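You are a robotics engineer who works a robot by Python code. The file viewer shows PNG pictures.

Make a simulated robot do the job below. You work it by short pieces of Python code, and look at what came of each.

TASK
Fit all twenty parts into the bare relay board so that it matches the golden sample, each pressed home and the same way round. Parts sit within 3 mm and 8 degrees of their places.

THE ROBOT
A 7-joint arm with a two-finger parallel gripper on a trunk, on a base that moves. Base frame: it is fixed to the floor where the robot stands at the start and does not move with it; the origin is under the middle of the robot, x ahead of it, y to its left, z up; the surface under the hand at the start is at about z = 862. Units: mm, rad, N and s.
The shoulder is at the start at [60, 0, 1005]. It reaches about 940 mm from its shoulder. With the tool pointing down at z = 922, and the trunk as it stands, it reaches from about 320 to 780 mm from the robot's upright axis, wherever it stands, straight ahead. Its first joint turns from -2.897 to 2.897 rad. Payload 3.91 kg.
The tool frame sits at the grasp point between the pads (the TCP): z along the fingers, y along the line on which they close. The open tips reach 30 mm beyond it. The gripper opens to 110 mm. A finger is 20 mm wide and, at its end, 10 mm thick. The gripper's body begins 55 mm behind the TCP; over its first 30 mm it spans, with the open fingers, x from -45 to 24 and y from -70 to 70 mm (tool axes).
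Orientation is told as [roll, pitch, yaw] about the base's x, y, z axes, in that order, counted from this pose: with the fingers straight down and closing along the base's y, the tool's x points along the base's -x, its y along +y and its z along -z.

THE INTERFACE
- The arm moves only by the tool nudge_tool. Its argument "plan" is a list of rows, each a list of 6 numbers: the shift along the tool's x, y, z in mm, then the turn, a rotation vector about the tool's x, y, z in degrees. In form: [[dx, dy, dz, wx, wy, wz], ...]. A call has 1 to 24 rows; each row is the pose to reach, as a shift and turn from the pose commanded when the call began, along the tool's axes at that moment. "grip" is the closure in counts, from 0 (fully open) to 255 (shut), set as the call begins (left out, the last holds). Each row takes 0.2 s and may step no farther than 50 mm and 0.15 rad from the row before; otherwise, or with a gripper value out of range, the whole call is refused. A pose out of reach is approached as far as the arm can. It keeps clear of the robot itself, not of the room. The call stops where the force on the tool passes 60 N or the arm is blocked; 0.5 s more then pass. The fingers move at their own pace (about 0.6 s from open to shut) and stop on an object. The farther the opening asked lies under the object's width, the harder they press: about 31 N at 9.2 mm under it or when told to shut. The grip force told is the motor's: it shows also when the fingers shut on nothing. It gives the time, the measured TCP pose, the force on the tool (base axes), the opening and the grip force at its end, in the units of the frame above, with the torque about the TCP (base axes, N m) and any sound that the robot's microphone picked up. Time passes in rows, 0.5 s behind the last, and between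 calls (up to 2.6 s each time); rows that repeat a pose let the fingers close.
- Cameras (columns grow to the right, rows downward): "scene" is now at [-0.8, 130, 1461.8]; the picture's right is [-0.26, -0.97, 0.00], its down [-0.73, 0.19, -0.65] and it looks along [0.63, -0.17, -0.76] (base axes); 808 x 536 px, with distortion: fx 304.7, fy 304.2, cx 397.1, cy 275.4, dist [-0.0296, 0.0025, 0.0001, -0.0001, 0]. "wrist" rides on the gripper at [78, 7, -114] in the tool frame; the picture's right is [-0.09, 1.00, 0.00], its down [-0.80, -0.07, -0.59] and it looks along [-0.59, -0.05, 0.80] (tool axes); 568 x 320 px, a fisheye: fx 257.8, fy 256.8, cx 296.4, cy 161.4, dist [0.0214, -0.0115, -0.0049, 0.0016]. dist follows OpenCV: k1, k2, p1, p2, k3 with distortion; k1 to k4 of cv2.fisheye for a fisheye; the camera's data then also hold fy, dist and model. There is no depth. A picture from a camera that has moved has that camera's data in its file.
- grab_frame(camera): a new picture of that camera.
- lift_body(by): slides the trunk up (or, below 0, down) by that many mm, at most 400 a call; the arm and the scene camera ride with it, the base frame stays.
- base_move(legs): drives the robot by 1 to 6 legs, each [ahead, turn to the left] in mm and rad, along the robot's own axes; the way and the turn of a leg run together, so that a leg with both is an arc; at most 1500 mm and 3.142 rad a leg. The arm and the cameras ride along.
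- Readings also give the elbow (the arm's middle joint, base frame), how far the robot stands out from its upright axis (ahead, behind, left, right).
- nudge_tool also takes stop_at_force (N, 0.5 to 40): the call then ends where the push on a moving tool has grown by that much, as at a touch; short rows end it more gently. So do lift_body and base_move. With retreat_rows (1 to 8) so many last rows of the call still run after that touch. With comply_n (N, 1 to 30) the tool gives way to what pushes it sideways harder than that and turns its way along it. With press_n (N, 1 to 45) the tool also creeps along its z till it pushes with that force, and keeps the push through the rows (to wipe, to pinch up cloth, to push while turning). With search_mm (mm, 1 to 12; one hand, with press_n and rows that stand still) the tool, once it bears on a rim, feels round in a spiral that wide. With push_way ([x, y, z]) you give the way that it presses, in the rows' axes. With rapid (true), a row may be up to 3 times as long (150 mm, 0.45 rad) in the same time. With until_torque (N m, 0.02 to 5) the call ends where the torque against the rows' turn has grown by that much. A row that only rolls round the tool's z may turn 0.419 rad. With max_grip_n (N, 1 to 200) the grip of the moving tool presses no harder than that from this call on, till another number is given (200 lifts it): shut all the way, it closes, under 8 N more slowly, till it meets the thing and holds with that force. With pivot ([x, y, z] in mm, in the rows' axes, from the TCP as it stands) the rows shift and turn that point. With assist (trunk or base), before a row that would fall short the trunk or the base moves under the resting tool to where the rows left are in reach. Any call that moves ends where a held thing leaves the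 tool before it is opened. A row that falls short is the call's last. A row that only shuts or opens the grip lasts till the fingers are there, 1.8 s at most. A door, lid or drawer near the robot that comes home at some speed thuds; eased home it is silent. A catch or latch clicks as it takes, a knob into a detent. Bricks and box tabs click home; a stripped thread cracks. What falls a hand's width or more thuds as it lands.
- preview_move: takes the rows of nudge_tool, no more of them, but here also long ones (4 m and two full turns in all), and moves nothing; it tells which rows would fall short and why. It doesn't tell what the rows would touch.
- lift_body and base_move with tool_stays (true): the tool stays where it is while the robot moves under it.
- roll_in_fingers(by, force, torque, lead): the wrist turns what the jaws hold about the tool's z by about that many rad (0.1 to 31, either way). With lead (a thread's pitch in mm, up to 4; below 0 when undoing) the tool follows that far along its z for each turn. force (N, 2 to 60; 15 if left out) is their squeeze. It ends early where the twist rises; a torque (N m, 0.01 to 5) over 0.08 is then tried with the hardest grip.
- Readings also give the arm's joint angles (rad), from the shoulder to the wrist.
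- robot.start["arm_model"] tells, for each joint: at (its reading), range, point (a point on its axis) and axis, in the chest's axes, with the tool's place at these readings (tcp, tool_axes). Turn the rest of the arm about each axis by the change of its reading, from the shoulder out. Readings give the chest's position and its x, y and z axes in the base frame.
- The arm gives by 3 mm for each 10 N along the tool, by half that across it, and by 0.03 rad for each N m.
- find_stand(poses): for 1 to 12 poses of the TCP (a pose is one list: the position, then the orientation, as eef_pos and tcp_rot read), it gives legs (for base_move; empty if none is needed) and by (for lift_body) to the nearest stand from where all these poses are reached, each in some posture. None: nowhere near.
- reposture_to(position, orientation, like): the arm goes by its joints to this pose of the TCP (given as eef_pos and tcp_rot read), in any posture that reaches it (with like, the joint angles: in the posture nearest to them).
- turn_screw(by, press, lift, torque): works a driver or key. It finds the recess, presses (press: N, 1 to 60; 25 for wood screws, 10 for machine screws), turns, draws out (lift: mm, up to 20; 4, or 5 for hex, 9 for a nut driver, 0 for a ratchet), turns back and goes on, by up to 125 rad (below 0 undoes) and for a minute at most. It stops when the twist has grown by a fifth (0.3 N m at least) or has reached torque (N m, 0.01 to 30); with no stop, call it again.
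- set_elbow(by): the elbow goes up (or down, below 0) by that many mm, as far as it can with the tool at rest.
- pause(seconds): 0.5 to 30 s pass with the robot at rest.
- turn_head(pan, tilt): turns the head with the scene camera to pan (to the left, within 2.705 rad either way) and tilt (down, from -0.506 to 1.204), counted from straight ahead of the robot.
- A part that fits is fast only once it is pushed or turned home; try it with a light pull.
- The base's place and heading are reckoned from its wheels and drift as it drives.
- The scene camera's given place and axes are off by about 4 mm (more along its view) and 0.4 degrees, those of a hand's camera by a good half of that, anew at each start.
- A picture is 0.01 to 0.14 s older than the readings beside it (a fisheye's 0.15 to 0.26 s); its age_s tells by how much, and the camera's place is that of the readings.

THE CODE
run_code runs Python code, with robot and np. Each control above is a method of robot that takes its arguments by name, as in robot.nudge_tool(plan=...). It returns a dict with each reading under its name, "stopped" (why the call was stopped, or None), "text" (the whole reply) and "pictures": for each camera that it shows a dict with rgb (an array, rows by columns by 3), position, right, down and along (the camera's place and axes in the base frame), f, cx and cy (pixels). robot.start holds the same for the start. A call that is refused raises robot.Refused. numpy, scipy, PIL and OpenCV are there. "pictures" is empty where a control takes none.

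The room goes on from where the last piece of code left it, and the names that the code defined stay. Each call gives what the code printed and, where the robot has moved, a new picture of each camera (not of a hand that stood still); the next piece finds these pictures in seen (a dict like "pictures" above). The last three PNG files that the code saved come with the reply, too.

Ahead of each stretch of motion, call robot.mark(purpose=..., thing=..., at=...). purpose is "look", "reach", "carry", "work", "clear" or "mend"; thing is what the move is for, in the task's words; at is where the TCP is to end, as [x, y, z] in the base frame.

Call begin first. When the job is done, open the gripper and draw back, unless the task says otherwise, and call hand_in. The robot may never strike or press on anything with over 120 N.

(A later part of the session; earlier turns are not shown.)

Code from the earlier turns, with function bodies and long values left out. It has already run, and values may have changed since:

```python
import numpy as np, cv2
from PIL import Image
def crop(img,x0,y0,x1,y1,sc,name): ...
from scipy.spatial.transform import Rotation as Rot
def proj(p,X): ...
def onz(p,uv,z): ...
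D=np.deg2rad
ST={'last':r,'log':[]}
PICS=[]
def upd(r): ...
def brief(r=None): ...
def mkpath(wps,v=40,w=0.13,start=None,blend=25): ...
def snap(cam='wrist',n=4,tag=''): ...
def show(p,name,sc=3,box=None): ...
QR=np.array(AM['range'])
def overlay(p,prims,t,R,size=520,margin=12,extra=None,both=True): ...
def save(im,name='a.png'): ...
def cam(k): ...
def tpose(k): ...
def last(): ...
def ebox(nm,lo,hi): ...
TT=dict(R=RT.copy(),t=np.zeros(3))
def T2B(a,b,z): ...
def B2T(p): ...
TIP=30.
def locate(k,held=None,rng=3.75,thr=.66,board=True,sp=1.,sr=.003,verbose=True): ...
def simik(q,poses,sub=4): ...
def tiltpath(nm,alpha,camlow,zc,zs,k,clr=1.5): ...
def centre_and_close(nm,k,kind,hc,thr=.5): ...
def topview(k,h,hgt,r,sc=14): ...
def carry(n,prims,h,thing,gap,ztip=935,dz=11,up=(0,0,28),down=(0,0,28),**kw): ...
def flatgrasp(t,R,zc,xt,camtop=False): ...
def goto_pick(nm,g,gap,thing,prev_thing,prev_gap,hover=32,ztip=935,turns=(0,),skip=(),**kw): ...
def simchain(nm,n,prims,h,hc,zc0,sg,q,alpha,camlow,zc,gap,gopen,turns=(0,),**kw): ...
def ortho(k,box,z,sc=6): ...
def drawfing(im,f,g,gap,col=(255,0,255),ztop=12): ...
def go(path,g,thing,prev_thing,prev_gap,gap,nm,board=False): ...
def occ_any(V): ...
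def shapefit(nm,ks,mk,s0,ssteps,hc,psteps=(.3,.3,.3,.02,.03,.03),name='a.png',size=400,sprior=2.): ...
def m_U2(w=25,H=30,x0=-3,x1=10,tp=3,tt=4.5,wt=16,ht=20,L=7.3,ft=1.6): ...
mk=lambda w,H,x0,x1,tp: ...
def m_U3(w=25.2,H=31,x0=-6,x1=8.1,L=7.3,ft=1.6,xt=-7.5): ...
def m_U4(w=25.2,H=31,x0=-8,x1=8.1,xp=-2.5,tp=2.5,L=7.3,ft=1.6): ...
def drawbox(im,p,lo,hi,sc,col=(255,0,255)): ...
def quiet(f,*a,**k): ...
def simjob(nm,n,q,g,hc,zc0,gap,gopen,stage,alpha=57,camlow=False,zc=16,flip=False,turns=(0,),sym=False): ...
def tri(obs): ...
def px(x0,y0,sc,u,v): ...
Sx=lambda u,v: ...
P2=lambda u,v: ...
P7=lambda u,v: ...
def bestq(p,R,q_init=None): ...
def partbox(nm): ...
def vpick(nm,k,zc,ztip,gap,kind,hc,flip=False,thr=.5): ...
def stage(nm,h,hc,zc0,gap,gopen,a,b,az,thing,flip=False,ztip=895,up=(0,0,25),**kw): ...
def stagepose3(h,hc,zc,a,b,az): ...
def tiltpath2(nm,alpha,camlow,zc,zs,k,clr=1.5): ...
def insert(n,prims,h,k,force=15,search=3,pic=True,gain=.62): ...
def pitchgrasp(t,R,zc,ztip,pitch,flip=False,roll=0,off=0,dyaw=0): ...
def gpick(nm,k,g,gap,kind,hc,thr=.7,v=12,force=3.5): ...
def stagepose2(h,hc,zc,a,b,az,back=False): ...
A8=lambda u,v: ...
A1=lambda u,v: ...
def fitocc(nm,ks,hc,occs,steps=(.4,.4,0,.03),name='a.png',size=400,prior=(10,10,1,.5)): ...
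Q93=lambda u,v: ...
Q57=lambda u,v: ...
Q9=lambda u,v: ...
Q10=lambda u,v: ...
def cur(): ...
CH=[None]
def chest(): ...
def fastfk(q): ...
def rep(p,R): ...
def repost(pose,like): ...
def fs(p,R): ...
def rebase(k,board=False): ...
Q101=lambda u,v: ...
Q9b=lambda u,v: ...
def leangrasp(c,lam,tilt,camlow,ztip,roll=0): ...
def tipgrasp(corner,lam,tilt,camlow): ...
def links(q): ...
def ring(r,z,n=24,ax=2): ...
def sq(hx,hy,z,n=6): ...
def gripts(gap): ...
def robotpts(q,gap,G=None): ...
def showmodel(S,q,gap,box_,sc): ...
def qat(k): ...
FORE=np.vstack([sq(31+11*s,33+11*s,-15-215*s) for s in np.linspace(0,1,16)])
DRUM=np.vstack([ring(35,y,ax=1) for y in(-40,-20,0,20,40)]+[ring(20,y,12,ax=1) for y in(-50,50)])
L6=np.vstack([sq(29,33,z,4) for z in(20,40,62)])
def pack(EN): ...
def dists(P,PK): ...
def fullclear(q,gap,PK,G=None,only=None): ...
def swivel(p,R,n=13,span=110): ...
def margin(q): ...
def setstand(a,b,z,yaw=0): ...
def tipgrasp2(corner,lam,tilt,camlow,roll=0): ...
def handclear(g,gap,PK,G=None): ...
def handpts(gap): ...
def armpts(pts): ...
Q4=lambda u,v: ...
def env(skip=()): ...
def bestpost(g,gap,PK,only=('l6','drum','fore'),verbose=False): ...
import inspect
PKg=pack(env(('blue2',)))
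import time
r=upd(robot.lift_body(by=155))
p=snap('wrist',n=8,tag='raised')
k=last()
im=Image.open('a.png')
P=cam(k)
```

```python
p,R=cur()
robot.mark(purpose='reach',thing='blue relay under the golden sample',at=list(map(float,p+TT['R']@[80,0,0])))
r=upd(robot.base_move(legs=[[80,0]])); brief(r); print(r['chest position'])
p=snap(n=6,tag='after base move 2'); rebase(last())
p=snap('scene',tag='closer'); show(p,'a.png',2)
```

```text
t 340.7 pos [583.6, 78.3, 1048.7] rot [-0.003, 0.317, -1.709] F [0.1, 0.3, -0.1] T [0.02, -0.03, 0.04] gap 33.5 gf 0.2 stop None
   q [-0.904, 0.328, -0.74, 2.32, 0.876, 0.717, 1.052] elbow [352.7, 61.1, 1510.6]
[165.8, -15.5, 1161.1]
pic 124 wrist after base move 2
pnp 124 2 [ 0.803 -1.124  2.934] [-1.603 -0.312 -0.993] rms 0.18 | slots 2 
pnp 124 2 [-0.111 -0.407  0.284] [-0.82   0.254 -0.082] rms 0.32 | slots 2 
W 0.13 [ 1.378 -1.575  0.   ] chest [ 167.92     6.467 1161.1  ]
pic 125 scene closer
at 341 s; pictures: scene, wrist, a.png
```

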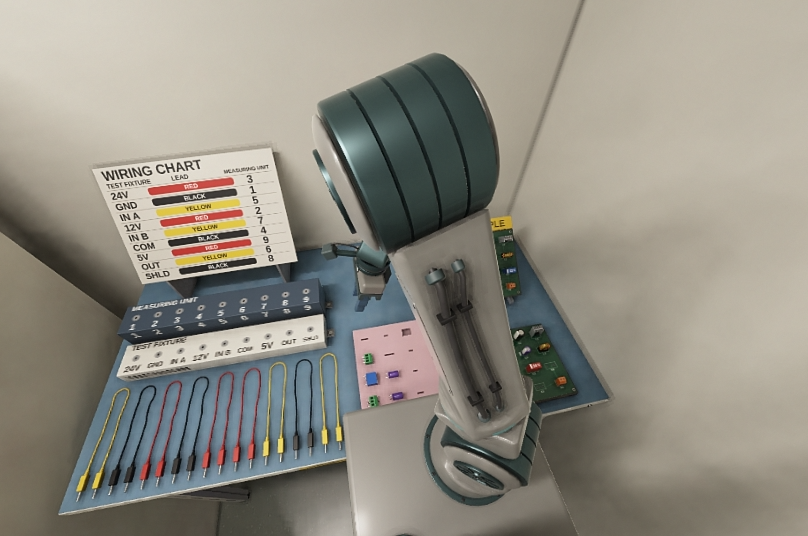

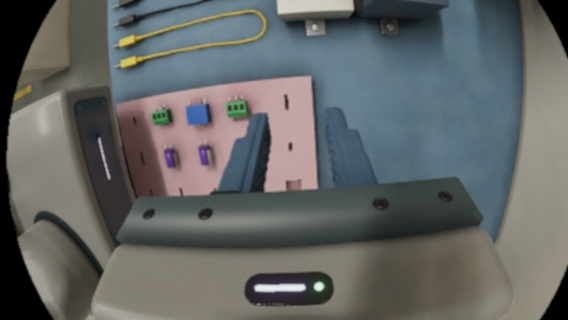

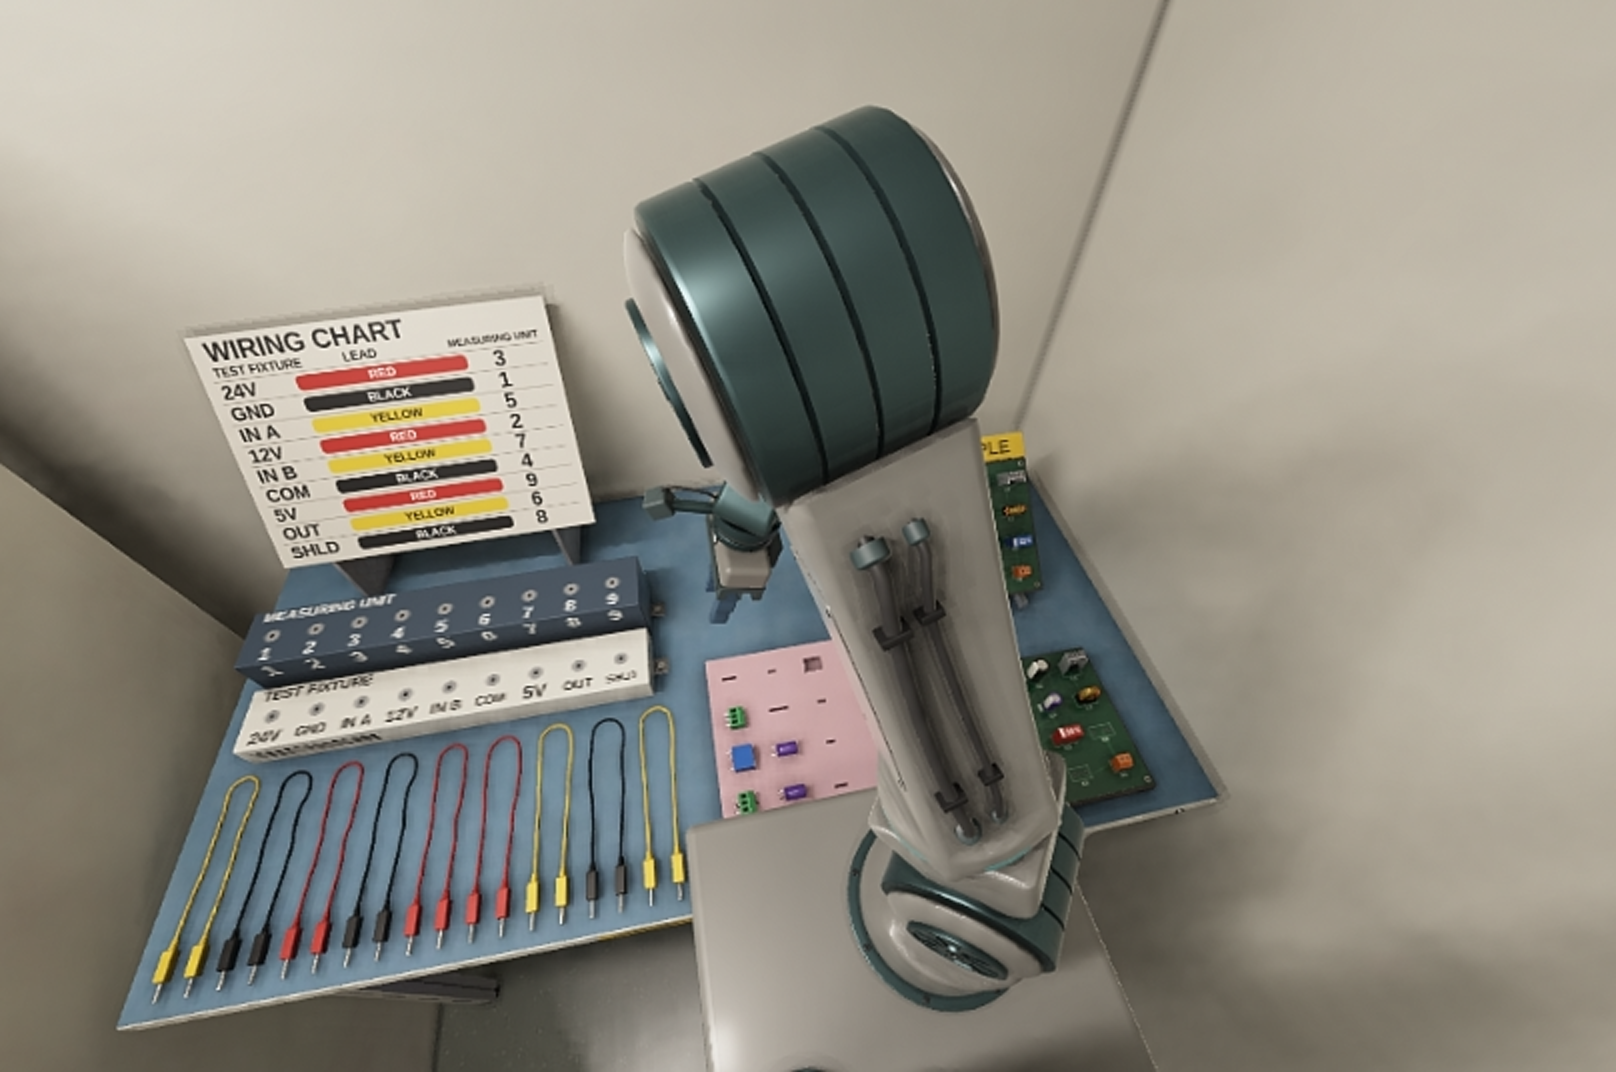

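```python
_env4=env
def env(skip=()):
    c=B2T(chest()[0]); z=c[2]-1006
    return _env4(skip)+([] if 'platform' in skip else [ebox('platform',[c[0]-200,c[1]-135,765+z],[c[0]+171,c[1]+208,843+z])])
PKg=pack(env(('blue2',))); G40=gripts(40)
def wp(x): return tipgrasp2(x[:3],x[3],x[4],True)
def pathclear(path,gap,PK,q=None,G=None,skipf=('table',)):
    q=np.array(ST['last']['joint angles'] if q is None else q); G=G or gripts(gap); sim=simik(q,path,sub=2); out=[]
    for i,s in enumerate(sim):
        cl=[c for c in fullclear(s[0],gap,PK,G) if not(c[1]=='finger' and c[2] in skipf)]
        out.append((cl[0] if cl else (99,'',''),np.minimum(s[0]-QR[:,0],QR[:,1]-s[0]).min(),s[0]))
    return out
# best tip a and tilt for every b station, posture from a nominal path
W=[[740,70,930,10,12],[790,10,885,5,22],[785,-60,875,3,24],[775,-115,872,0,28],[755,-142,868,0,35],[731,-142,852,0,39.5]]
path=mkpath([wp(w) for w in W],v=30,w=.13)
pc=pathclear(path,40,PKg)
for (p,R),c in zip(path,pc): print(B2T(p+R@[10,0,TIP]).round(),'tilt %.0f'%np.rad2deg(np.arccos(-R[2,2])),c[0],'%.2f'%c[1],c[2].round(2))
```

```text
[ 578.  171. 1018.] tilt 17 (99, '', '') 0.27 [-0.9   0.37 -0.75  2.3   0.88  0.72  1.11]
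[ 594.  163. 1010.] tilt 15 (99, '', '') 0.31 [-0.9   0.42 -0.78  2.26  0.88  0.73  1.23]
[ 609.  154. 1002.] tilt 12 (99, '', '') 0.35 [-0.91  0.48 -0.81  2.22  0.88  0.75  1.34]
[625. 145. 994.] tilt 10 (99, '', '') 0.40 [-0.9   0.54 -0.83  2.17  0.88  0.78  1.46]
[640. 135. 985.] tilt 8 (99, '', '') 0.45 [-0.9   0.61 -0.86  2.12  0.88  0.82  1.58]
[655. 126. 977.] tilt 7 (99, '', '') 0.50 [-0.89  0.68 -0.88  2.06  0.88  0.86  1.7 ]
[670. 117. 969.] tilt 6 (99, '', '') 0.56 [-0.88  0.75 -0.91  2.    0.88  0.9   1.82]
[684. 107. 961.] tilt 5 (99, '', '') 0.63 [-0.86  0.81 -0.93  1.94  0.88  0.95  1.95]
[699.  98. 953.] tilt 6 (84.6, 'finger', 'golden') 0.70 [-0.84  0.88 -0.95  1.87  0.87  1.01  2.08]
[713.  88. 945.] tilt 8 (62.9, 'body', 'golden') 0.77 [-0.81  0.95 -0.96  1.79  0.87  1.07  2.2 ]
[727.  79. 937.] tilt 10 (52.3, 'body', 'golden') 0.67 [-0.78  1.01 -0.98  1.72  0.87  1.13  2.33]
[741.  69. 929.] tilt 12 (42.9, 'body', 'golden') 0.54 [-0.75  1.08 -0.99  1.63  0.87  1.19  2.46]
[757.  50. 915.] tilt 15 (22.7, 'body', 'golden') 0.51 [-0.66  1.15 -0.97  1.51  0.86  1.27  2.49]
[772.  31. 901.] tilt 18 (5.9, 'body', 'golden') 0.47 [-0.57  1.22 -0.96  1.38  0.84  1.35  2.54]
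[788.  12. 886.] tilt 22 (-5.3, 'cam', 'backwall') 0.42 [-0.48  1.29 -0.95  1.23  0.83  1.43  2.59]
[788. -16. 881.] tilt 23 (-7.2, 'cam', 'backwall') 0.43 [-0.43  1.31 -0.95  1.2   0.82  1.45  2.57]
[786. -45. 877.] tilt 24 (-6.6, 'cam', 'backwall') 0.46 [-0.38  1.33 -0.95  1.19  0.82  1.46  2.54]
[782. -75. 874.] tilt 25 (-5.7, 'cam', 'backwall') 0.47 [-0.32  1.35 -0.95  1.15  0.8   1.48  2.53]
[ 777. -104.  873.] tilt 27 (-4.0, 'cam', 'backwall') 0.47 [-0.26  1.37 -0.96  1.11  0.79  1.52  2.53]
[ 764. -130.  870.] tilt 32 (1.0, 'cam', 'backwall') 0.41 [-0.19  1.41 -0.96  1.04  0.75  1.6   2.52]
[ 741. -142.  859.] tilt 38 (4.7, 'drum', 'backwall') 0.35 [-0.17  1.45 -0.96  1.02  0.71  1.66  2.51]
[ 731. -142.  852.] tilt 39 (8.8, 'drum', 'backwall') 0.34 [-0.17  1.47 -0.96  1.03  0.7   1.67  2.51]
at 341 s; pictures: none, as the robot has not moved
```

```python
EN_=[e for e in env(('blue2',)) if e[0] in('golden','stand','backwall','gtab','table','gT1','gC1','gU1','rightwall')]
PKs=pack(EN_)
def fastd(P,PK):
    X=B2T(P); names,C,H,RB=PK
    qq=np.abs(np.einsum('enj,ejk->enk',X[None]-C[:,None],RB))-H[:,None]; return (np.linalg.norm(np.maximum(qq,0),axis=2)+np.minimum(qq.max(2),0)).min(1)
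def ikq3(q,p1,R1,q3,n=25):
    q=np.array(q,float); q[2]=q3; idx=[0,1,3,4,5,6]
    for it in range(n):
        p,R,pts,axs=fastfk(q); J=np.vstack([np.cross(axs,p-pts).T/1000,axs.T])[:,idx]; e=np.r_[(p1-p)/1000,Rot.from_matrix(R1@R.T).as_rotvec()]
        if np.abs(e).max()<3e-4: return q
        dq=J.T@np.linalg.solve(J@J.T+1e-5*np.eye(6),e); q[idx]+=dq*min(1,.5/np.abs(dq).max())
    return None
G36=gripts(36)
def score(x,q3,q0=[-.1,1.3,-.4,1.1,.4,1.5,2.5],G=G36,PK=PKs,verbose=False):
    g=tipgrasp2(x[:3],x[3],x[4],True,x[5] if len(x)>5 else 0); q0=np.array(q0,float); q0[6]=2.7-D(x[3])*.9; q=ikq3(q0,*g,q3)
    if q is None: return -50,None,None
    cl=[c for c in fullclear(q,36,PK,G) if not(c[1]=='finger' and c[2]=='table')]
    m=np.minimum(q-QR[:,0],QR[:,1]-q).min()
    return min(cl[0][0],m*150),cl[:3],q
t0=time.time()
for b in (-30,-60,-100,-140,-180):
    for lam in (0,20,40,60,80):
        best=None
        for tilt in (5,15,25,35):
            from scipy.optimize import minimize_scalar
            o=minimize_scalar(lambda a:-score([a,b,862,lam,tilt],-.4)[0],bounds=(730,880),method='bounded',options=dict(xatol=1.5))
            if best is None or -o.fun>best[0]: best=(-o.fun,o.x,tilt)
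        s=score([best[1],b,862,lam,best[2]],-.4)
        print(b,lam,'best %.1f a %.0f tilt %d'%best,s[1][:2],s[2].round(2))
print(time.time()-t0)
```

```text
-30 0 best 6.2 a 820 tilt 5 [(6.2, 'wrist', 'golden'), (6.6, 'cam', 'backwall')] [-0.18  1.05 -0.4   1.4   0.45  0.87  2.78]
-30 20 best 5.6 a 819 tilt 5 [(5.6, 'wrist', 'golden'), (5.9, 'cam', 'backwall')] [-0.19  1.05 -0.4   1.41  0.42  0.85  2.46]
-30 40 best 14.4 a 784 tilt 25 [(14.4, 'body', 'stand'), (14.7, 'finger', 'stand')] [-0.26  1.13 -0.4   1.28  0.1   1.12  2.4 ]
-30 60 best 24.1 a 810 tilt 25 [(24.1, 'finger', 'stand'), (24.5, 'cam', 'backwall')] [-0.29  1.14 -0.4   1.26  0.    1.03  2.16]
-30 80 best 33.5 a 829 tilt 25 [(33.5, 'finger', 'stand'), (34.2, 'body', 'backwall')] [-0.31  1.12 -0.4   1.31 -0.08  0.88  1.91]
-60 0 best 5.9 a 820 tilt 5 [(5.9, 'body', 'stand'), (6.2, 'cam', 'backwall')] [-0.13  1.06 -0.4   1.39  0.45  0.88  2.74]
-60 20 best 3.2 a 822 tilt 5 [(3.2, 'cam', 'backwall'), (3.4, 'body', 'stand')] [-0.13  1.06 -0.4   1.38  0.41  0.86  2.42]
-60 40 best 10.0 a 826 tilt 5 [(10.0, 'cam', 'backwall'), (10.1, 'body', 'golden')] [-0.14  1.06 -0.4   1.37  0.39  0.85  2.1 ]
-60 60 best 16.6 a 818 tilt 25 [(16.6, 'cam', 'backwall'), (16.9, 'finger', 'stand')] [-0.23  1.15 -0.4   1.23 -0.01  1.03  2.12]
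-60 80 best 27.8 a 832 tilt 35 [(27.8, 'body', 'stand'), (28.1, 'body', 'backwall')] [-0.31  1.18 -0.4   1.25 -0.26  0.96  2.04]
-100 0 best 6.2 a 820 tilt 5 [(6.2, 'wrist', 'golden'), (6.6, 'cam', 'backwall')] [-0.06  1.07 -0.4   1.36  0.44  0.89  2.69]
-100 20 best 5.6 a 819 tilt 5 [(5.6, 'cam', 'backwall'), (5.8, 'wrist', 'golden')] [-0.07  1.06 -0.4   1.37  0.41  0.87  2.36]
-100 40 best 9.8 a 826 tilt 5 [(9.8, 'body', 'stand'), (9.8, 'cam', 'backwall')] [-0.07  1.07 -0.4   1.35  0.38  0.86  2.04]
-100 60 best 16.0 a 842 tilt 5 [(16.0, 'body', 'golden'), (16.8, 'cam', 'backwall')] [-0.07  1.1  -0.4   1.28  0.37  0.86  1.72]
-100 80 best 22.1 a 841 tilt 25 [(22.1, 'body', 'golden'), (22.2, 'body', 'backwall')] [-0.19  1.14 -0.4   1.26 -0.09  0.86  1.81]
-140 0 best 13.8 a 745 tilt 35 [(13.8, 'wrist', 'golden'), (14.3, 'drum', 'backwall')] [ 0.04  1.25 -0.4   1.06  0.22  1.47  2.77]
-140 20 best 10.2 a 752 tilt 35 [(10.2, 'body', 'stand'), (10.5, 'cam', 'backwall')] [-0.04  1.23 -0.4   1.12  0.07  1.37  2.56]
-140 40 best 10.5 a 788 tilt 25 [(10.5, 'body', 'golden'), (10.9, 'cam', 'backwall')] [-0.07  1.15 -0.4   1.23  0.05  1.1   2.27]
-140 60 best 17.4 a 808 tilt 35 [(17.4, 'body', 'stand'), (17.6, 'cam', 'backwall')] [-0.15  1.21 -0.4   1.16 -0.18  1.1   2.15]
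-140 80 best 24.5 a 835 tilt 35 [(24.5, 'body', 'stand'), (24.8, 'body', 'backwall')] [-0.18  1.18 -0.4   1.24 -0.3   0.89  1.96]
-180 0 best 13.6 a 745 tilt 35 [(13.6, 'wrist', 'golden'), (13.7, 'drum', 'backwall')] [ 0.1   1.28 -0.4   1.    0.19  1.5   2.73]
-180 20 best 13.0 a 749 tilt 35 [(13.0, 'body', 'golden'), (13.4, 'cam', 'backwall')] [ 0.03  1.24 -0.4   1.09  0.04  1.36  2.51]
-180 40 best 15.5 a 770 tilt 35 [(15.5, 'cam', 'backwall'), (15.8, 'body', 'golden')] [-0.04  1.22 -0.4   1.14 -0.09  1.22  2.31]
-180 60 best 21.2 a 804 tilt 35 [(21.2, 'cam', 'backwall'), (21.3, 'body', 'golden')] [-0.08  1.21 -0.4   1.16 -0.2   1.07  2.11]
-180 80 best 25.5 a 834 tilt 35 [(25.5, 'body', 'golden'), (25.9, 'body', 'backwall')] [-0.12  1.18 -0.4   1.23 -0.31  0.86  1.91]
7.74872350692749
at 341 s; pictures: none, as the robot has not moved
```

```python
W=[[812,25,890,82,20],[834,-60,866,80,28],[836,-130,865,78,31],[806,-178,865,60,35],[772,-182,865,38,36],[750,-168,865,15,36],[742,-144,864,0,37],[731,-142,852,0,39]]
def ppath(W,start=None,v=30,w=.11): 
    return mkpath([wp(x) for x in W],v=v,w=w,start=start)
path=ppath(W)
pc=pathclear(path,36,PKs,G=G36)
for (p,R),c in zip(path,pc): print(B2T(p+R@[10,0,TIP]).round(),'tilt %.0f'%np.rad2deg(np.arccos(-R[2,2])),c[0],'%.2f'%c[1],c[2].round(2))
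```

```text
[ 583.  168. 1015.] tilt 16 (99, '', '') 0.28 [-0.89  0.38 -0.74  2.28  0.87  0.72  1.06]
[ 606.  154. 1002.] tilt 12 (99, '', '') 0.35 [-0.87  0.46 -0.76  2.21  0.84  0.74  1.08]
[630. 139. 989.] tilt 9 (99, '', '') 0.42 [-0.85  0.55 -0.77  2.14  0.82  0.75  1.11]
[653. 125. 976.] tilt 5 (99, '', '') 0.49 [-0.83  0.63 -0.78  2.07  0.79  0.76  1.14]
[677. 110. 963.] tilt 1 (99, '', '') 0.57 [-0.81  0.71 -0.8   1.99  0.77  0.78  1.18]
[700.  95. 950.] tilt 3 (81.4, 'body', 'golden') 0.66 [-0.79  0.79 -0.81  1.91  0.74  0.8   1.22]
[723.  81. 937.] tilt 6 (64.9, 'body', 'golden') 0.74 [-0.77  0.88 -0.83  1.82  0.72  0.82  1.26]
[747.  66. 925.] tilt 10 (54.0, 'body', 'golden') 0.84 [-0.75  0.96 -0.85  1.73  0.69  0.85  1.31]
[770.  51. 912.] tilt 13 (47.1, 'body', 'golden') 0.94 [-0.72  1.05 -0.87  1.63  0.67  0.88  1.36]
[793.  37. 900.] tilt 17 (43.3, 'body', 'golden') 0.93 [-0.69  1.13 -0.89  1.52  0.65  0.92  1.41]
[814.  19. 888.] tilt 21 (41.8, 'body', 'golden') 0.85 [-0.66  1.21 -0.92  1.42  0.62  0.96  1.46]
[821.  -9. 880.] tilt 23 (29.4, 'body', 'golden') 0.80 [-0.62  1.26 -0.93  1.37  0.6   0.96  1.47]
[828. -38. 872.] tilt 26 (28.7, 'body', 'golden') 0.76 [-0.58  1.3  -0.95  1.33  0.59  0.97  1.48]
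[834. -67. 866.] tilt 28 (15.7, 'body', 'stand') 0.72 [-0.54  1.34 -0.97  1.28  0.57  0.97  1.49]
[835. -97. 865.] tilt 30 (17.1, 'body', 'stand') 0.70 [-0.5   1.36 -0.98  1.27  0.56  0.97  1.47]
[ 836. -127.  865.] tilt 31 (21.7, 'body', 'golden') 0.68 [-0.45  1.38 -0.99  1.24  0.56  0.96  1.46]
[ 827. -144.  865.] tilt 32 (20.9, 'body', 'golden') 0.66 [-0.42  1.4  -1.01  1.22  0.56  1.02  1.53]
[ 817. -160.  865.] tilt 34 (19.9, 'drum', 'backwall') 0.64 [-0.4   1.42 -1.04  1.19  0.56  1.08  1.6 ]
[ 807. -176.  865.] tilt 35 (16.4, 'drum', 'backwall') 0.61 [-0.36  1.45 -1.06  1.16  0.56  1.14  1.68]
[ 797. -179.  865.] tilt 35 (13.7, 'drum', 'backwall') 0.60 [-0.34  1.46 -1.07  1.14  0.57  1.21  1.75]
[ 788. -180.  865.] tilt 36 (11.5, 'cam', 'backwall') 0.60 [-0.32  1.46 -1.07  1.12  0.58  1.28  1.83]
[ 778. -181.  865.] tilt 36 (9.3, 'cam', 'backwall') 0.59 [-0.3   1.47 -1.08  1.1   0.6   1.34  1.91]
[ 770. -181.  865.] tilt 36 (7.7, 'cam', 'backwall') 0.58 [-0.28  1.48 -1.08  1.09  0.62  1.4   1.98]
[ 764. -177.  865.] tilt 36 (5.7, 'cam', 'backwall') 0.55 [-0.26  1.48 -1.08  1.07  0.64  1.46  2.06]
[ 758. -173.  865.] tilt 36 (5.4, 'cam', 'backwall') 0.50 [-0.25  1.48 -1.07  1.05  0.67  1.51  2.14]
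[ 752. -170.  865.] tilt 36 (6.0, 'drum', 'backwall') 0.45 [-0.23  1.48 -1.07  1.05  0.69  1.55  2.22]
[ 748. -162.  865.] tilt 36 (5.4, 'drum', 'backwall') 0.40 [-0.21  1.48 -1.07  1.04  0.72  1.6   2.3 ]
[ 745. -152.  864.] tilt 37 (4.8, 'drum', 'backwall') 0.36 [-0.2   1.48 -1.06  1.03  0.76  1.65  2.39]
[ 739. -143.  861.] tilt 38 (6.5, 'drum', 'backwall') 0.32 [-0.2   1.49 -1.05  1.03  0.78  1.68  2.47]
[ 731. -142.  852.] tilt 39 (9.9, 'drum', 'backwall') 0.32 [-0.2   1.5  -1.04  1.04  0.78  1.69  2.47]
at 341 s; pictures: none, as the robot has not moved
```

```python
qn=np.array(ST['last']['joint angles'])
ent=[812,30,892,82,20]
for q3 in (0.1,-.1):
    qe=ikq3([-.4,1.1,q3,1.4,0,.9,1.9],*wp(ent),q3); print(qe.round(2))
    print([ (B2T(fastfk(qn+(qe-qn)*s)[0]).round().tolist(), (fullclear(qn+(qe-qn)*s,36,PKg,G36)+[None])[0]) for s in np.linspace(0,1,7)])
qe=ikq3([-.4,1.1,0,1.4,0,.9,1.9],*wp(ent),0.)
Wv=np.array([[834,-60,866,80,28],[836,-130,865,78,31],[806,-178,865,60,35],[768,-182,865,38,36],[746,-168,865,15,36],[741,-145,863,0,37]],float)
def pscore(Wv,verbose=False,q=qe,start=wp(ent)):
    path=ppath(list(Wv)+[[731,-142,852,0,39]],start=start)
    pc=pathclear(path,36,PKs,q=q,G=G36); d=np.array([min(c[0][0],c[1]*150) for c in pc])
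    if verbose:
        for (p,R),c in zip(path,pc): print(B2T(p+R@[10,0,TIP]).round(),'tilt %.0f'%np.rad2deg(np.arccos(-R[2,2])),c[0],'%.2f'%c[1],c[2].round(2))
    return -3*np.log(np.exp(-d/3).sum())
t0=time.time(); best=pscore(Wv); print(best,time.time()-t0)
for it,stp in enumerate(([4,8,0,6,3],[2,5,0,4,1.5],[1,3,0,3,1])):
    for i in range(len(Wv)):
        for j in (0,4,1,3):
            for s in (1,-1):
                ok=False
                while True:
                    V=Wv.copy(); V[i,j]+=s*stp[j]; sc=pscore(V)
                    if sc>best+.02: best=sc; Wv=V; ok=True
                    else: break
                if ok: break
    print(it,best,time.time()-t0)
print(Wv); pscore(Wv,True)
```

```text
[-0.09  0.97  0.1   1.42 -0.53  0.93  2.22]
[([568.0, 157.0, 1051.0], None), ([601.0, 145.0, 1033.0], None), ([637.0, 129.0, 1012.0], None), ([676.0, 111.0, 989.0], None), ([718.0, 89.0, 965.0], (80.3, 'finger', 'table')), ([764.0, 63.0, 943.0], (59.0, 'finger', 'table')), ([812.0, 31.0, 924.0], (42.0, 'finger', 'table'))]
[-0.21  0.97 -0.1   1.42 -0.33  0.88  2.09]
[([568.0, 157.0, 1051.0], None), ([607.0, 144.0, 1035.0], None), ([646.0, 128.0, 1017.0], None), ([687.0, 109.0, 996.0], None), ([728.0, 87.0, 972.0], (82.5, 'body', 'golden')), ([770.0, 61.0, 948.0], (62.3, 'body', 'golden')), ([812.0, 31.0, 924.0], (42.0, 'finger', 'table'))]
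4.591225164222262 0.17605304718017578
0 6.193047447195862 7.061691761016846
1 6.593064743391014 12.340240955352783
2 6.953022247285603 18.24665927886963
[[ 842.   -60.   866.    80.    28. ]
 [ 836.  -146.   865.    78.    31. ]
 [ 804.  -178.   865.    60.    35. ]
 [ 762.  -182.   865.    38.    37.5]
 [ 748.  -168.   865.    21.    36. ]
 [ 741.  -137.   863.     6.    37. ]]
[818.  13. 887.] tilt 21 (40.1, 'body', 'golden') 0.85 [-0.14  0.99 -0.02  1.39 -0.44  0.92  2.15]
[827. -14. 879.] tilt 24 (32.1, 'body', 'golden') 0.86 [-0.13  1.03 -0.04  1.34 -0.46  0.94  2.14]
[836. -42. 871.] tilt 26 (27.3, 'body', 'backwall') 0.87 [-0.11  1.08 -0.07  1.28 -0.48  0.96  2.13]
[841. -71. 866.] tilt 28 (20.8, 'body', 'backwall') 0.89 [-0.08  1.11 -0.09  1.24 -0.49  0.97  2.11]
[ 839. -100.  866.] tilt 29 (21.6, 'body', 'backwall') 0.91 [-0.05  1.11 -0.11  1.24 -0.5   0.96  2.1 ]
[ 837. -130.  865.] tilt 30 (21.9, 'body', 'golden') 0.92 [-0.02  1.12 -0.12  1.24 -0.52  0.95  2.08]
[ 831. -151.  865.] tilt 32 (21.1, 'body', 'golden') 0.91 [-0.    1.13 -0.14  1.23 -0.51  0.97  2.09]
[ 820. -162.  865.] tilt 33 (19.8, 'body', 'golden') 0.85 [ 0.01  1.15 -0.16  1.2  -0.48  1.02  2.15]
[ 810. -172.  865.] tilt 34 (19.0, 'body', 'golden') 0.80 [ 0.02  1.16 -0.18  1.18 -0.45  1.08  2.21]
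[ 799. -179.  865.] tilt 35 (18.1, 'body', 'golden') 0.74 [ 0.03  1.18 -0.19  1.16 -0.41  1.14  2.26]
[ 787. -180.  865.] tilt 36 (16.9, 'body', 'golden') 0.68 [ 0.03  1.19 -0.2   1.15 -0.37  1.19  2.32]
[ 775. -181.  865.] tilt 37 (15.9, 'body', 'golden') 0.62 [ 0.04  1.19 -0.2   1.14 -0.33  1.24  2.38]
[ 764. -182.  865.] tilt 37 (15.1, 'body', 'golden') 0.56 [ 0.06  1.2  -0.21  1.13 -0.29  1.28  2.44]
[ 758. -178.  865.] tilt 37 (14.5, 'cam', 'backwall') 0.50 [ 0.07  1.2  -0.21  1.11 -0.24  1.32  2.5 ]
[ 753. -173.  865.] tilt 36 (13.1, 'cam', 'backwall') 0.44 [ 0.09  1.21 -0.2   1.1  -0.19  1.36  2.56]
[ 748. -167.  865.] tilt 36 (11.6, 'body', 'golden') 0.37 [ 0.1   1.21 -0.2   1.1  -0.14  1.38  2.63]
[ 745. -154.  864.] tilt 36 (12.5, 'cam', 'backwall') 0.30 [ 0.1   1.22 -0.2   1.08 -0.09  1.43  2.71]
[ 742. -142.  863.] tilt 37 (13.5, 'cam', 'backwall') 0.22 [ 0.11  1.22 -0.19  1.07 -0.04  1.46  2.79]
[ 735. -140.  856.] tilt 38 (17.1, 'drum', 'backwall') 0.15 [ 0.12  1.25 -0.2   1.05  0.01  1.5   2.85]
[ 731. -142.  852.] tilt 39 (17.5, 'drum', 'backwall') 0.13 [ 0.14  1.26 -0.2   1.04  0.03  1.51  2.87]
at 341 s; pictures: none, as the robot has not moved
```

```python
qe=ikq3([-.4,1.1,0,1.4,0,.9,1.9],*wp(ent),-.17); print(qe)
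gB=wp([731,-142,852,0,39])
robot.mark(purpose='reach',thing='blue relay under the golden sample',at=list(map(float,gB[0])))
r=repost(wp(ent),qe)
p=snap(n=6,tag='behind golden entry'); k=last()
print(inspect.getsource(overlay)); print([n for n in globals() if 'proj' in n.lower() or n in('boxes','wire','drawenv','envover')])
show(p,'a.png',3)
```

```text
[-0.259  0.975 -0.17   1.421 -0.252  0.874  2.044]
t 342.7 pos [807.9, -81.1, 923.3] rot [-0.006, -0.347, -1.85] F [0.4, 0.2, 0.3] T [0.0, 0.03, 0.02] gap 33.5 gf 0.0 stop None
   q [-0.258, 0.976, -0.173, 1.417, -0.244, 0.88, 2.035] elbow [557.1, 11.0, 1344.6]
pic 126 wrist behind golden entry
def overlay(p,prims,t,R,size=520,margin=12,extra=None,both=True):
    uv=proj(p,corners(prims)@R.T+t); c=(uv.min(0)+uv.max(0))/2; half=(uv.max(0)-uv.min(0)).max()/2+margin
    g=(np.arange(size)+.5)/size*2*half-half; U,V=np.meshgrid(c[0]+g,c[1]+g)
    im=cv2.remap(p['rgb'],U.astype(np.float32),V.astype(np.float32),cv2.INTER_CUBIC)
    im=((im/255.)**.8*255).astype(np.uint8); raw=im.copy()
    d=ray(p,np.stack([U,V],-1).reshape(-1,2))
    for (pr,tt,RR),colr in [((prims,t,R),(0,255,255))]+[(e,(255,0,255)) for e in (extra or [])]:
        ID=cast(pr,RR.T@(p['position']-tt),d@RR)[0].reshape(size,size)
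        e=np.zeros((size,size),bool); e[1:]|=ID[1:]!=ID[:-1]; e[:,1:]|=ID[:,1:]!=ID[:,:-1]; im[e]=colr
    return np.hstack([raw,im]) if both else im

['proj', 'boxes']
at 343 s; pictures: scene, wrist, a.png
```

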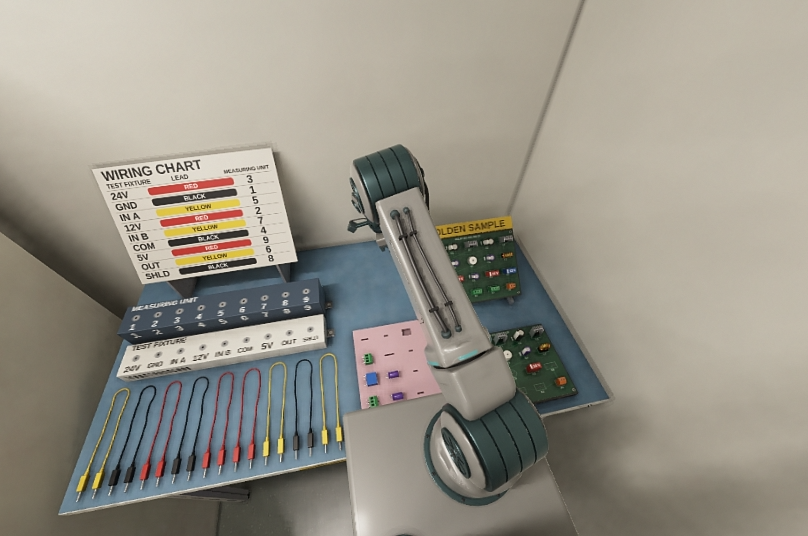

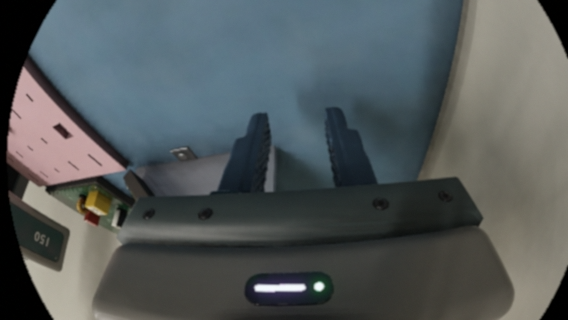

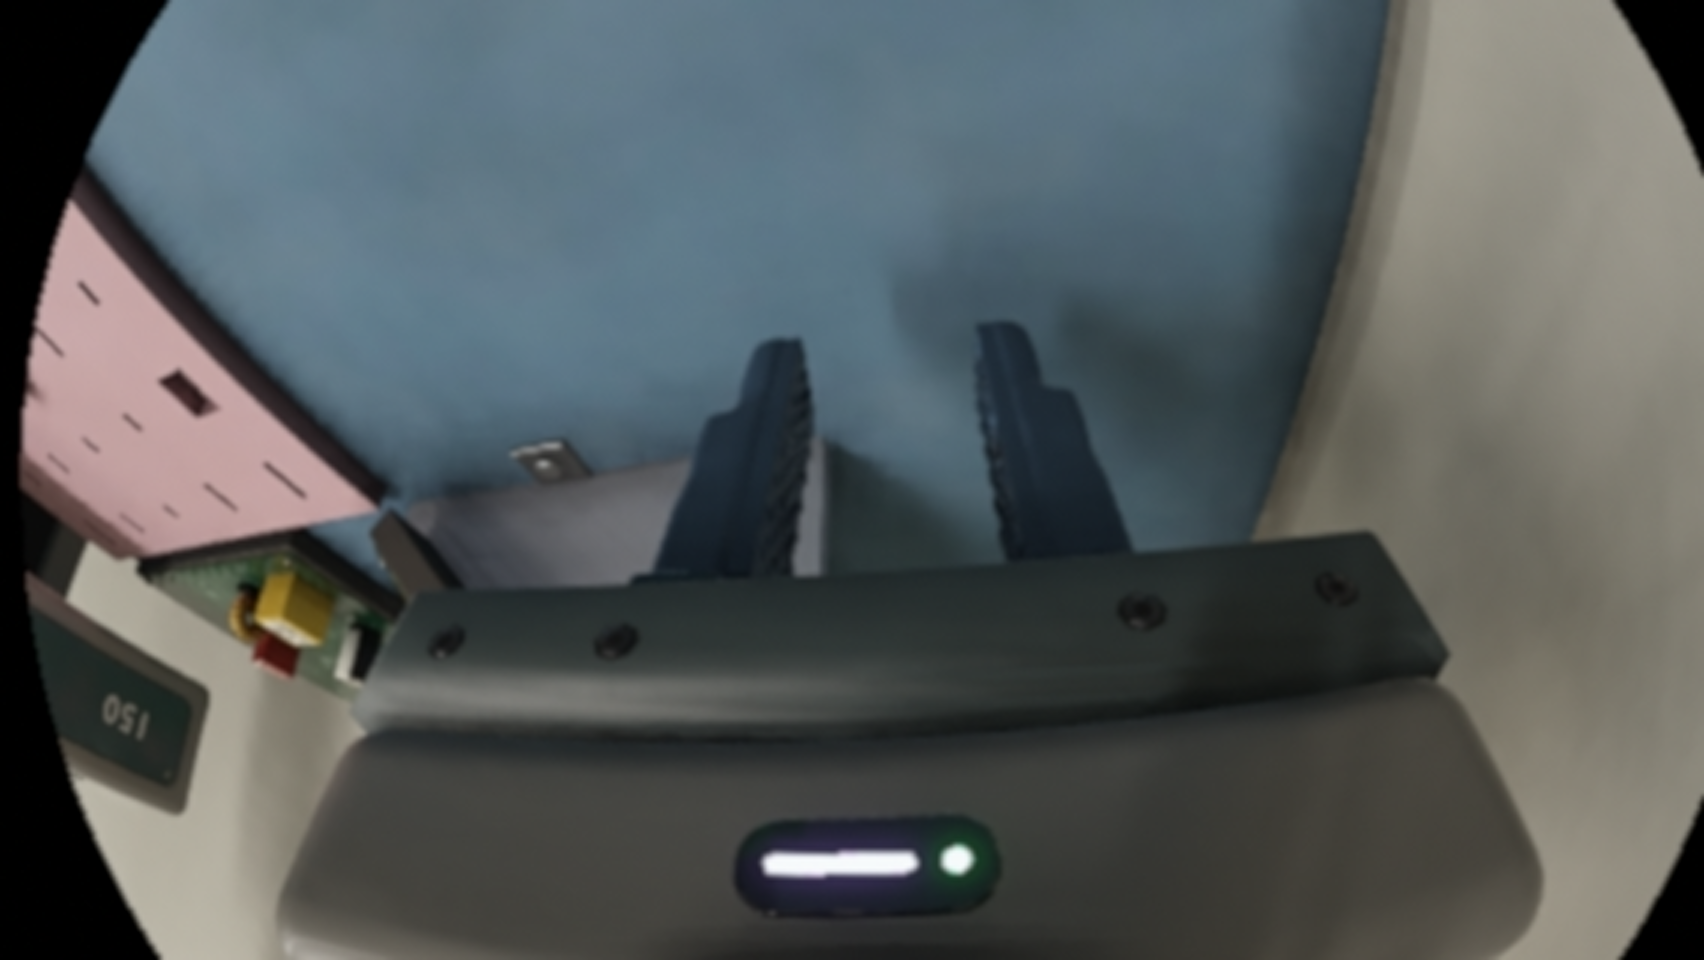

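```python
P=cam(126)
for uv in [(822,436),(1388,5),(1345,250),(1255,535)]:
    print(uv,B2T(onz(P,np.array(px(0,0,3,*uv)),850)).round(1))
def envdraw(P,names=('golden','stand','backwall','unit','support','chart'),sc=3,box=None,name='a.png',gain=1.):
    h,w=P['rgb'].shape[:2]; b=box or (0,0,w,h)
    im=cv2.resize(P['rgb'][b[1]:b[3],b[0]:b[2]],None,fx=sc,fy=sc,interpolation=cv2.INTER_CUBIC); im=np.clip((im/255.)**.8*255*gain,0,255).astype(np.uint8)
    for nm,c,hh,Rb in env():
        if nm not in names: continue
        for ax in range(3):
            for s1 in(-1,1):
                for s2 in(-1,1):
                    v=np.zeros((60,3)); v[:,ax]=np.linspace(-1,1,60); v[:,(ax+1)%3]=s1; v[:,(ax+2)%3]=s2
                    X=np.array([T2B(*x) for x in (v*hh)@Rb.T+c]); d=X-P['position']; ok=(d@P['along'])/np.linalg.norm(d,axis=1)>.35
                    for u in proj(P,X[ok]) if ok.any() else []:
                        cv2.circle(im,(int((u[0]-b[0]+.5)*sc),int((u[1]-b[1]+.5)*sc)),1,(255,0,0),-1)
    if name: save(im,name)
    return im
envdraw(P)
ps=snap('scene',tag='entry'); envdraw(PICS[-1],names=('golden','backwall'),sc=5,box=(320,130,560,330),name='b.png');
```

```text
(822, 436) [772.1 -53.1 850. ]
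(1388, 5) [935.4  70.5 850. ]
(1345, 250) [935.9  -4.4 850. ]
(1255, 535) [ 934.2 -167.2  850. ]
pic 127 scene entry
at 343 s; pictures: a.png, b.png
```

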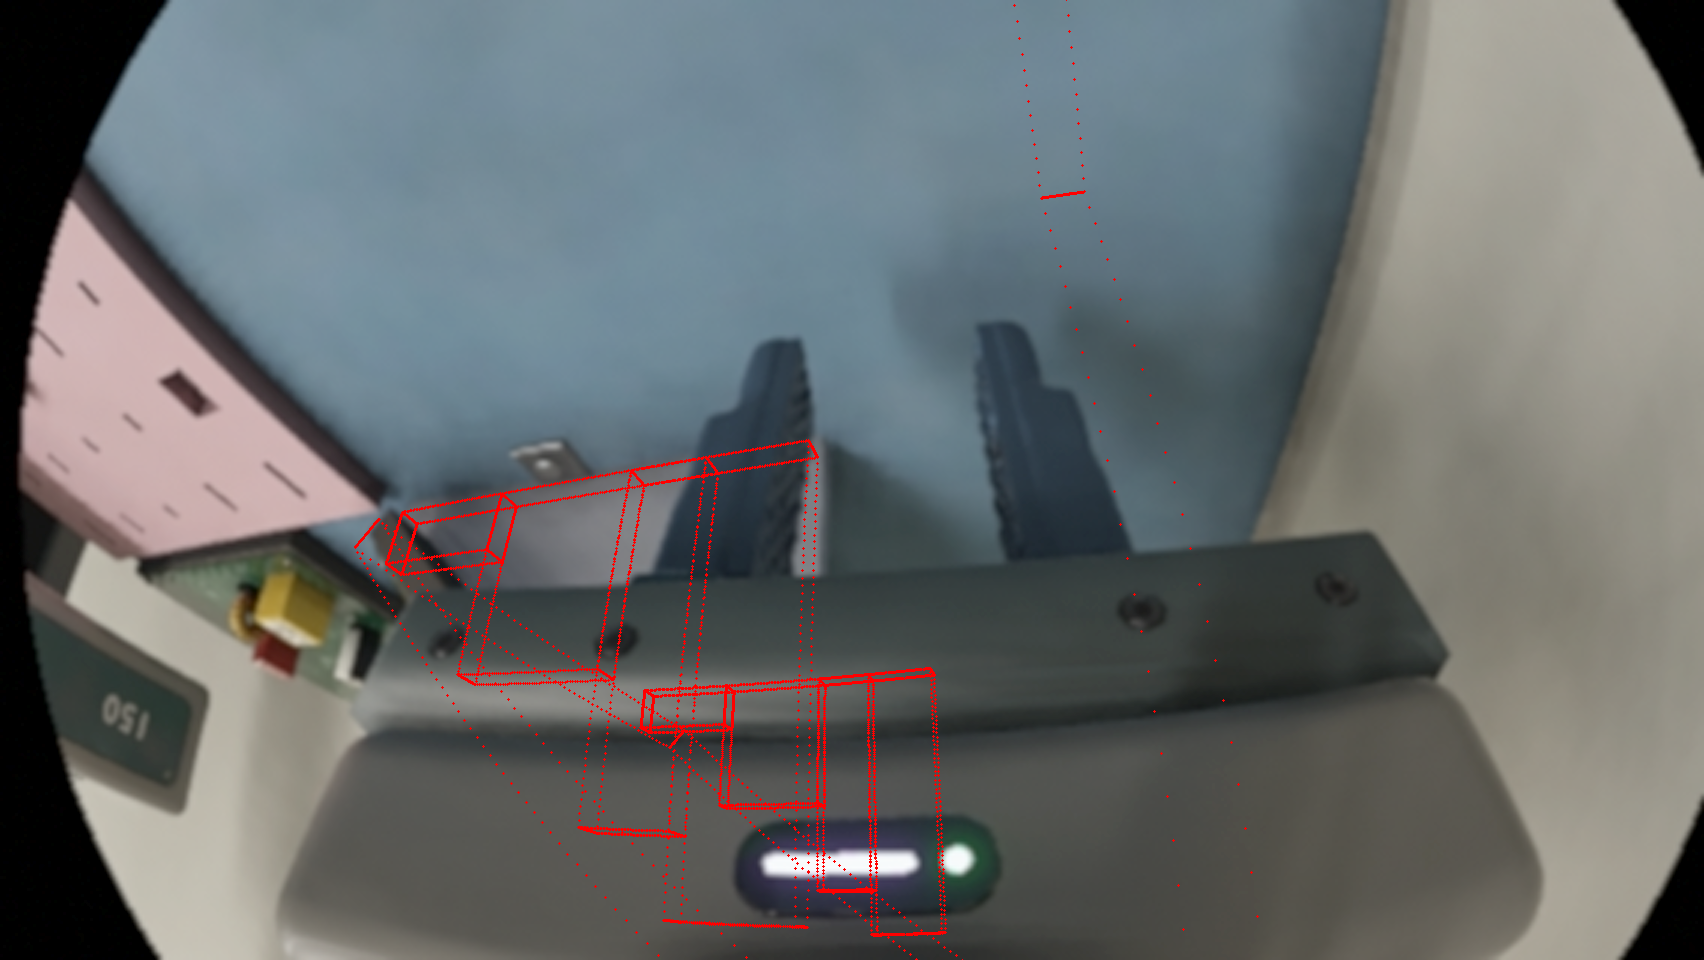

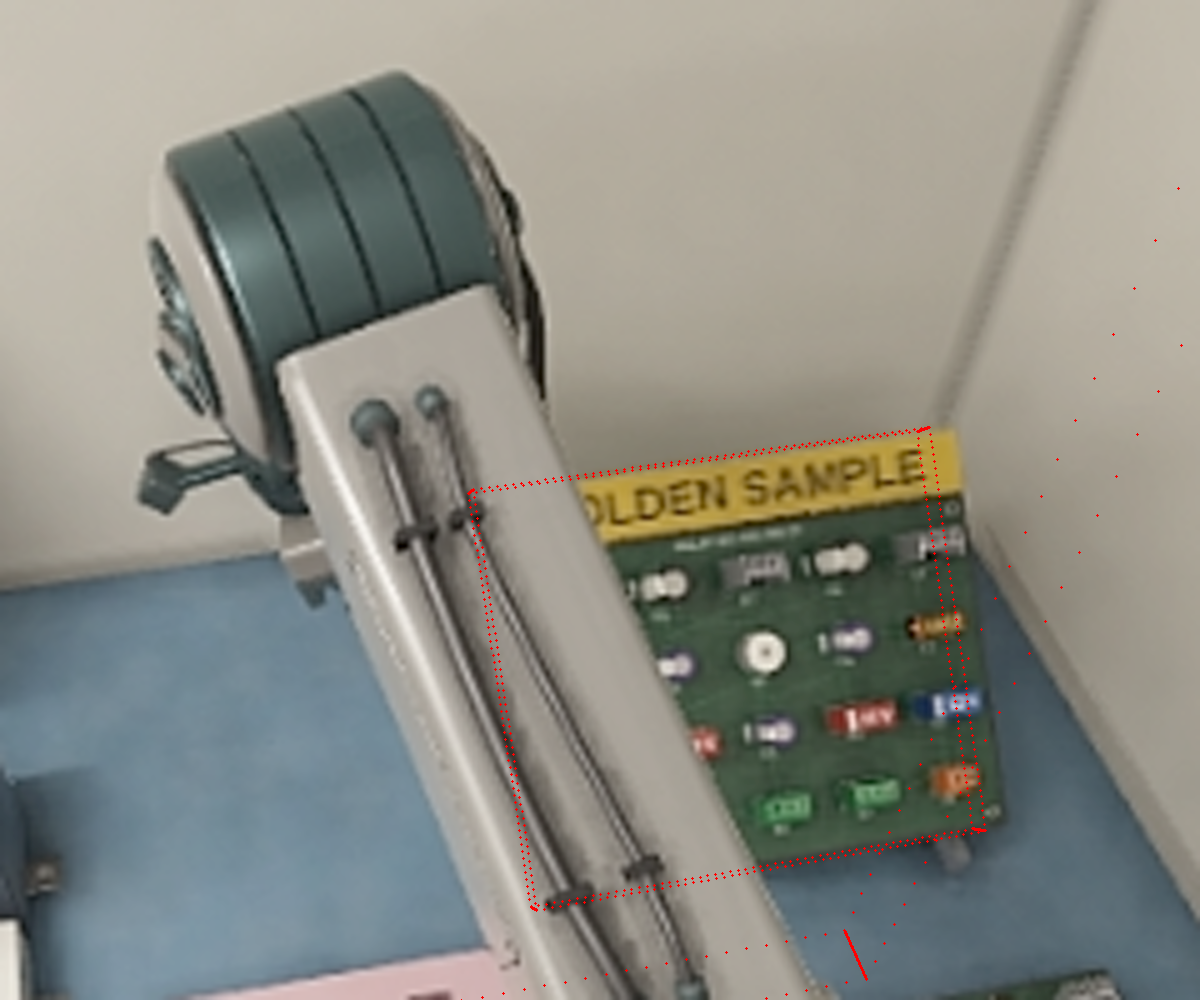

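```python
p=snap(n=8,tag='entry2'); k=last(); print(locate(k,board=False,sp=2.))
P=cam(k)
for uv in [(822,436),(1388,5),(1345,250),(1255,535)]:
    print(uv,B2T(onz(P,np.array(px(0,0,3,*uv)),850)).round(1))
for kk,uvs in [(104,[(586,293),(1160,308),(1003,473),(1435,3)]),(105,[(473,302),(1205,352),(1017,497),(1615,15)])]:
    print(kk,[B2T(onz(cam(kk),np.array(px(0,0,3,*uv)),850)).round(1).tolist() for uv in uvs])
envdraw(cam(104),name='a.png'); envdraw(cam(105),name='b.png');
for kk in (126,k):
    print(B2T(PICS[kk]['tcp']),B2T(tpose(kk)[0]))
```

```text
pic 128 wrist entry2
too few features
False
(822, 436) [772.1 -53.1 850. ]
(1388, 5) [935.4  70.5 850. ]
(1345, 250) [935.9  -4.4 850. ]
(1255, 535) [ 934.2 -167.2  850. ]
104 [[766.1, -55.6, 850.0], [930.3, -88.2, 850.0], [930.4, -391.0, 850.0], [930.4, 53.9, 850.0]]
105 [[767.4, -53.3, 850.0], [930.6, -111.0, 850.0], [930.3, -386.0, 850.0], [932.2, 30.7, 850.0]]
[812.884  31.302 923.3  ] [812.884  31.302 923.3  ]
[812.884  31.302 923.3  ] [812.884  31.302 923.3  ]
at 343 s; pictures: a.png, b.png
```

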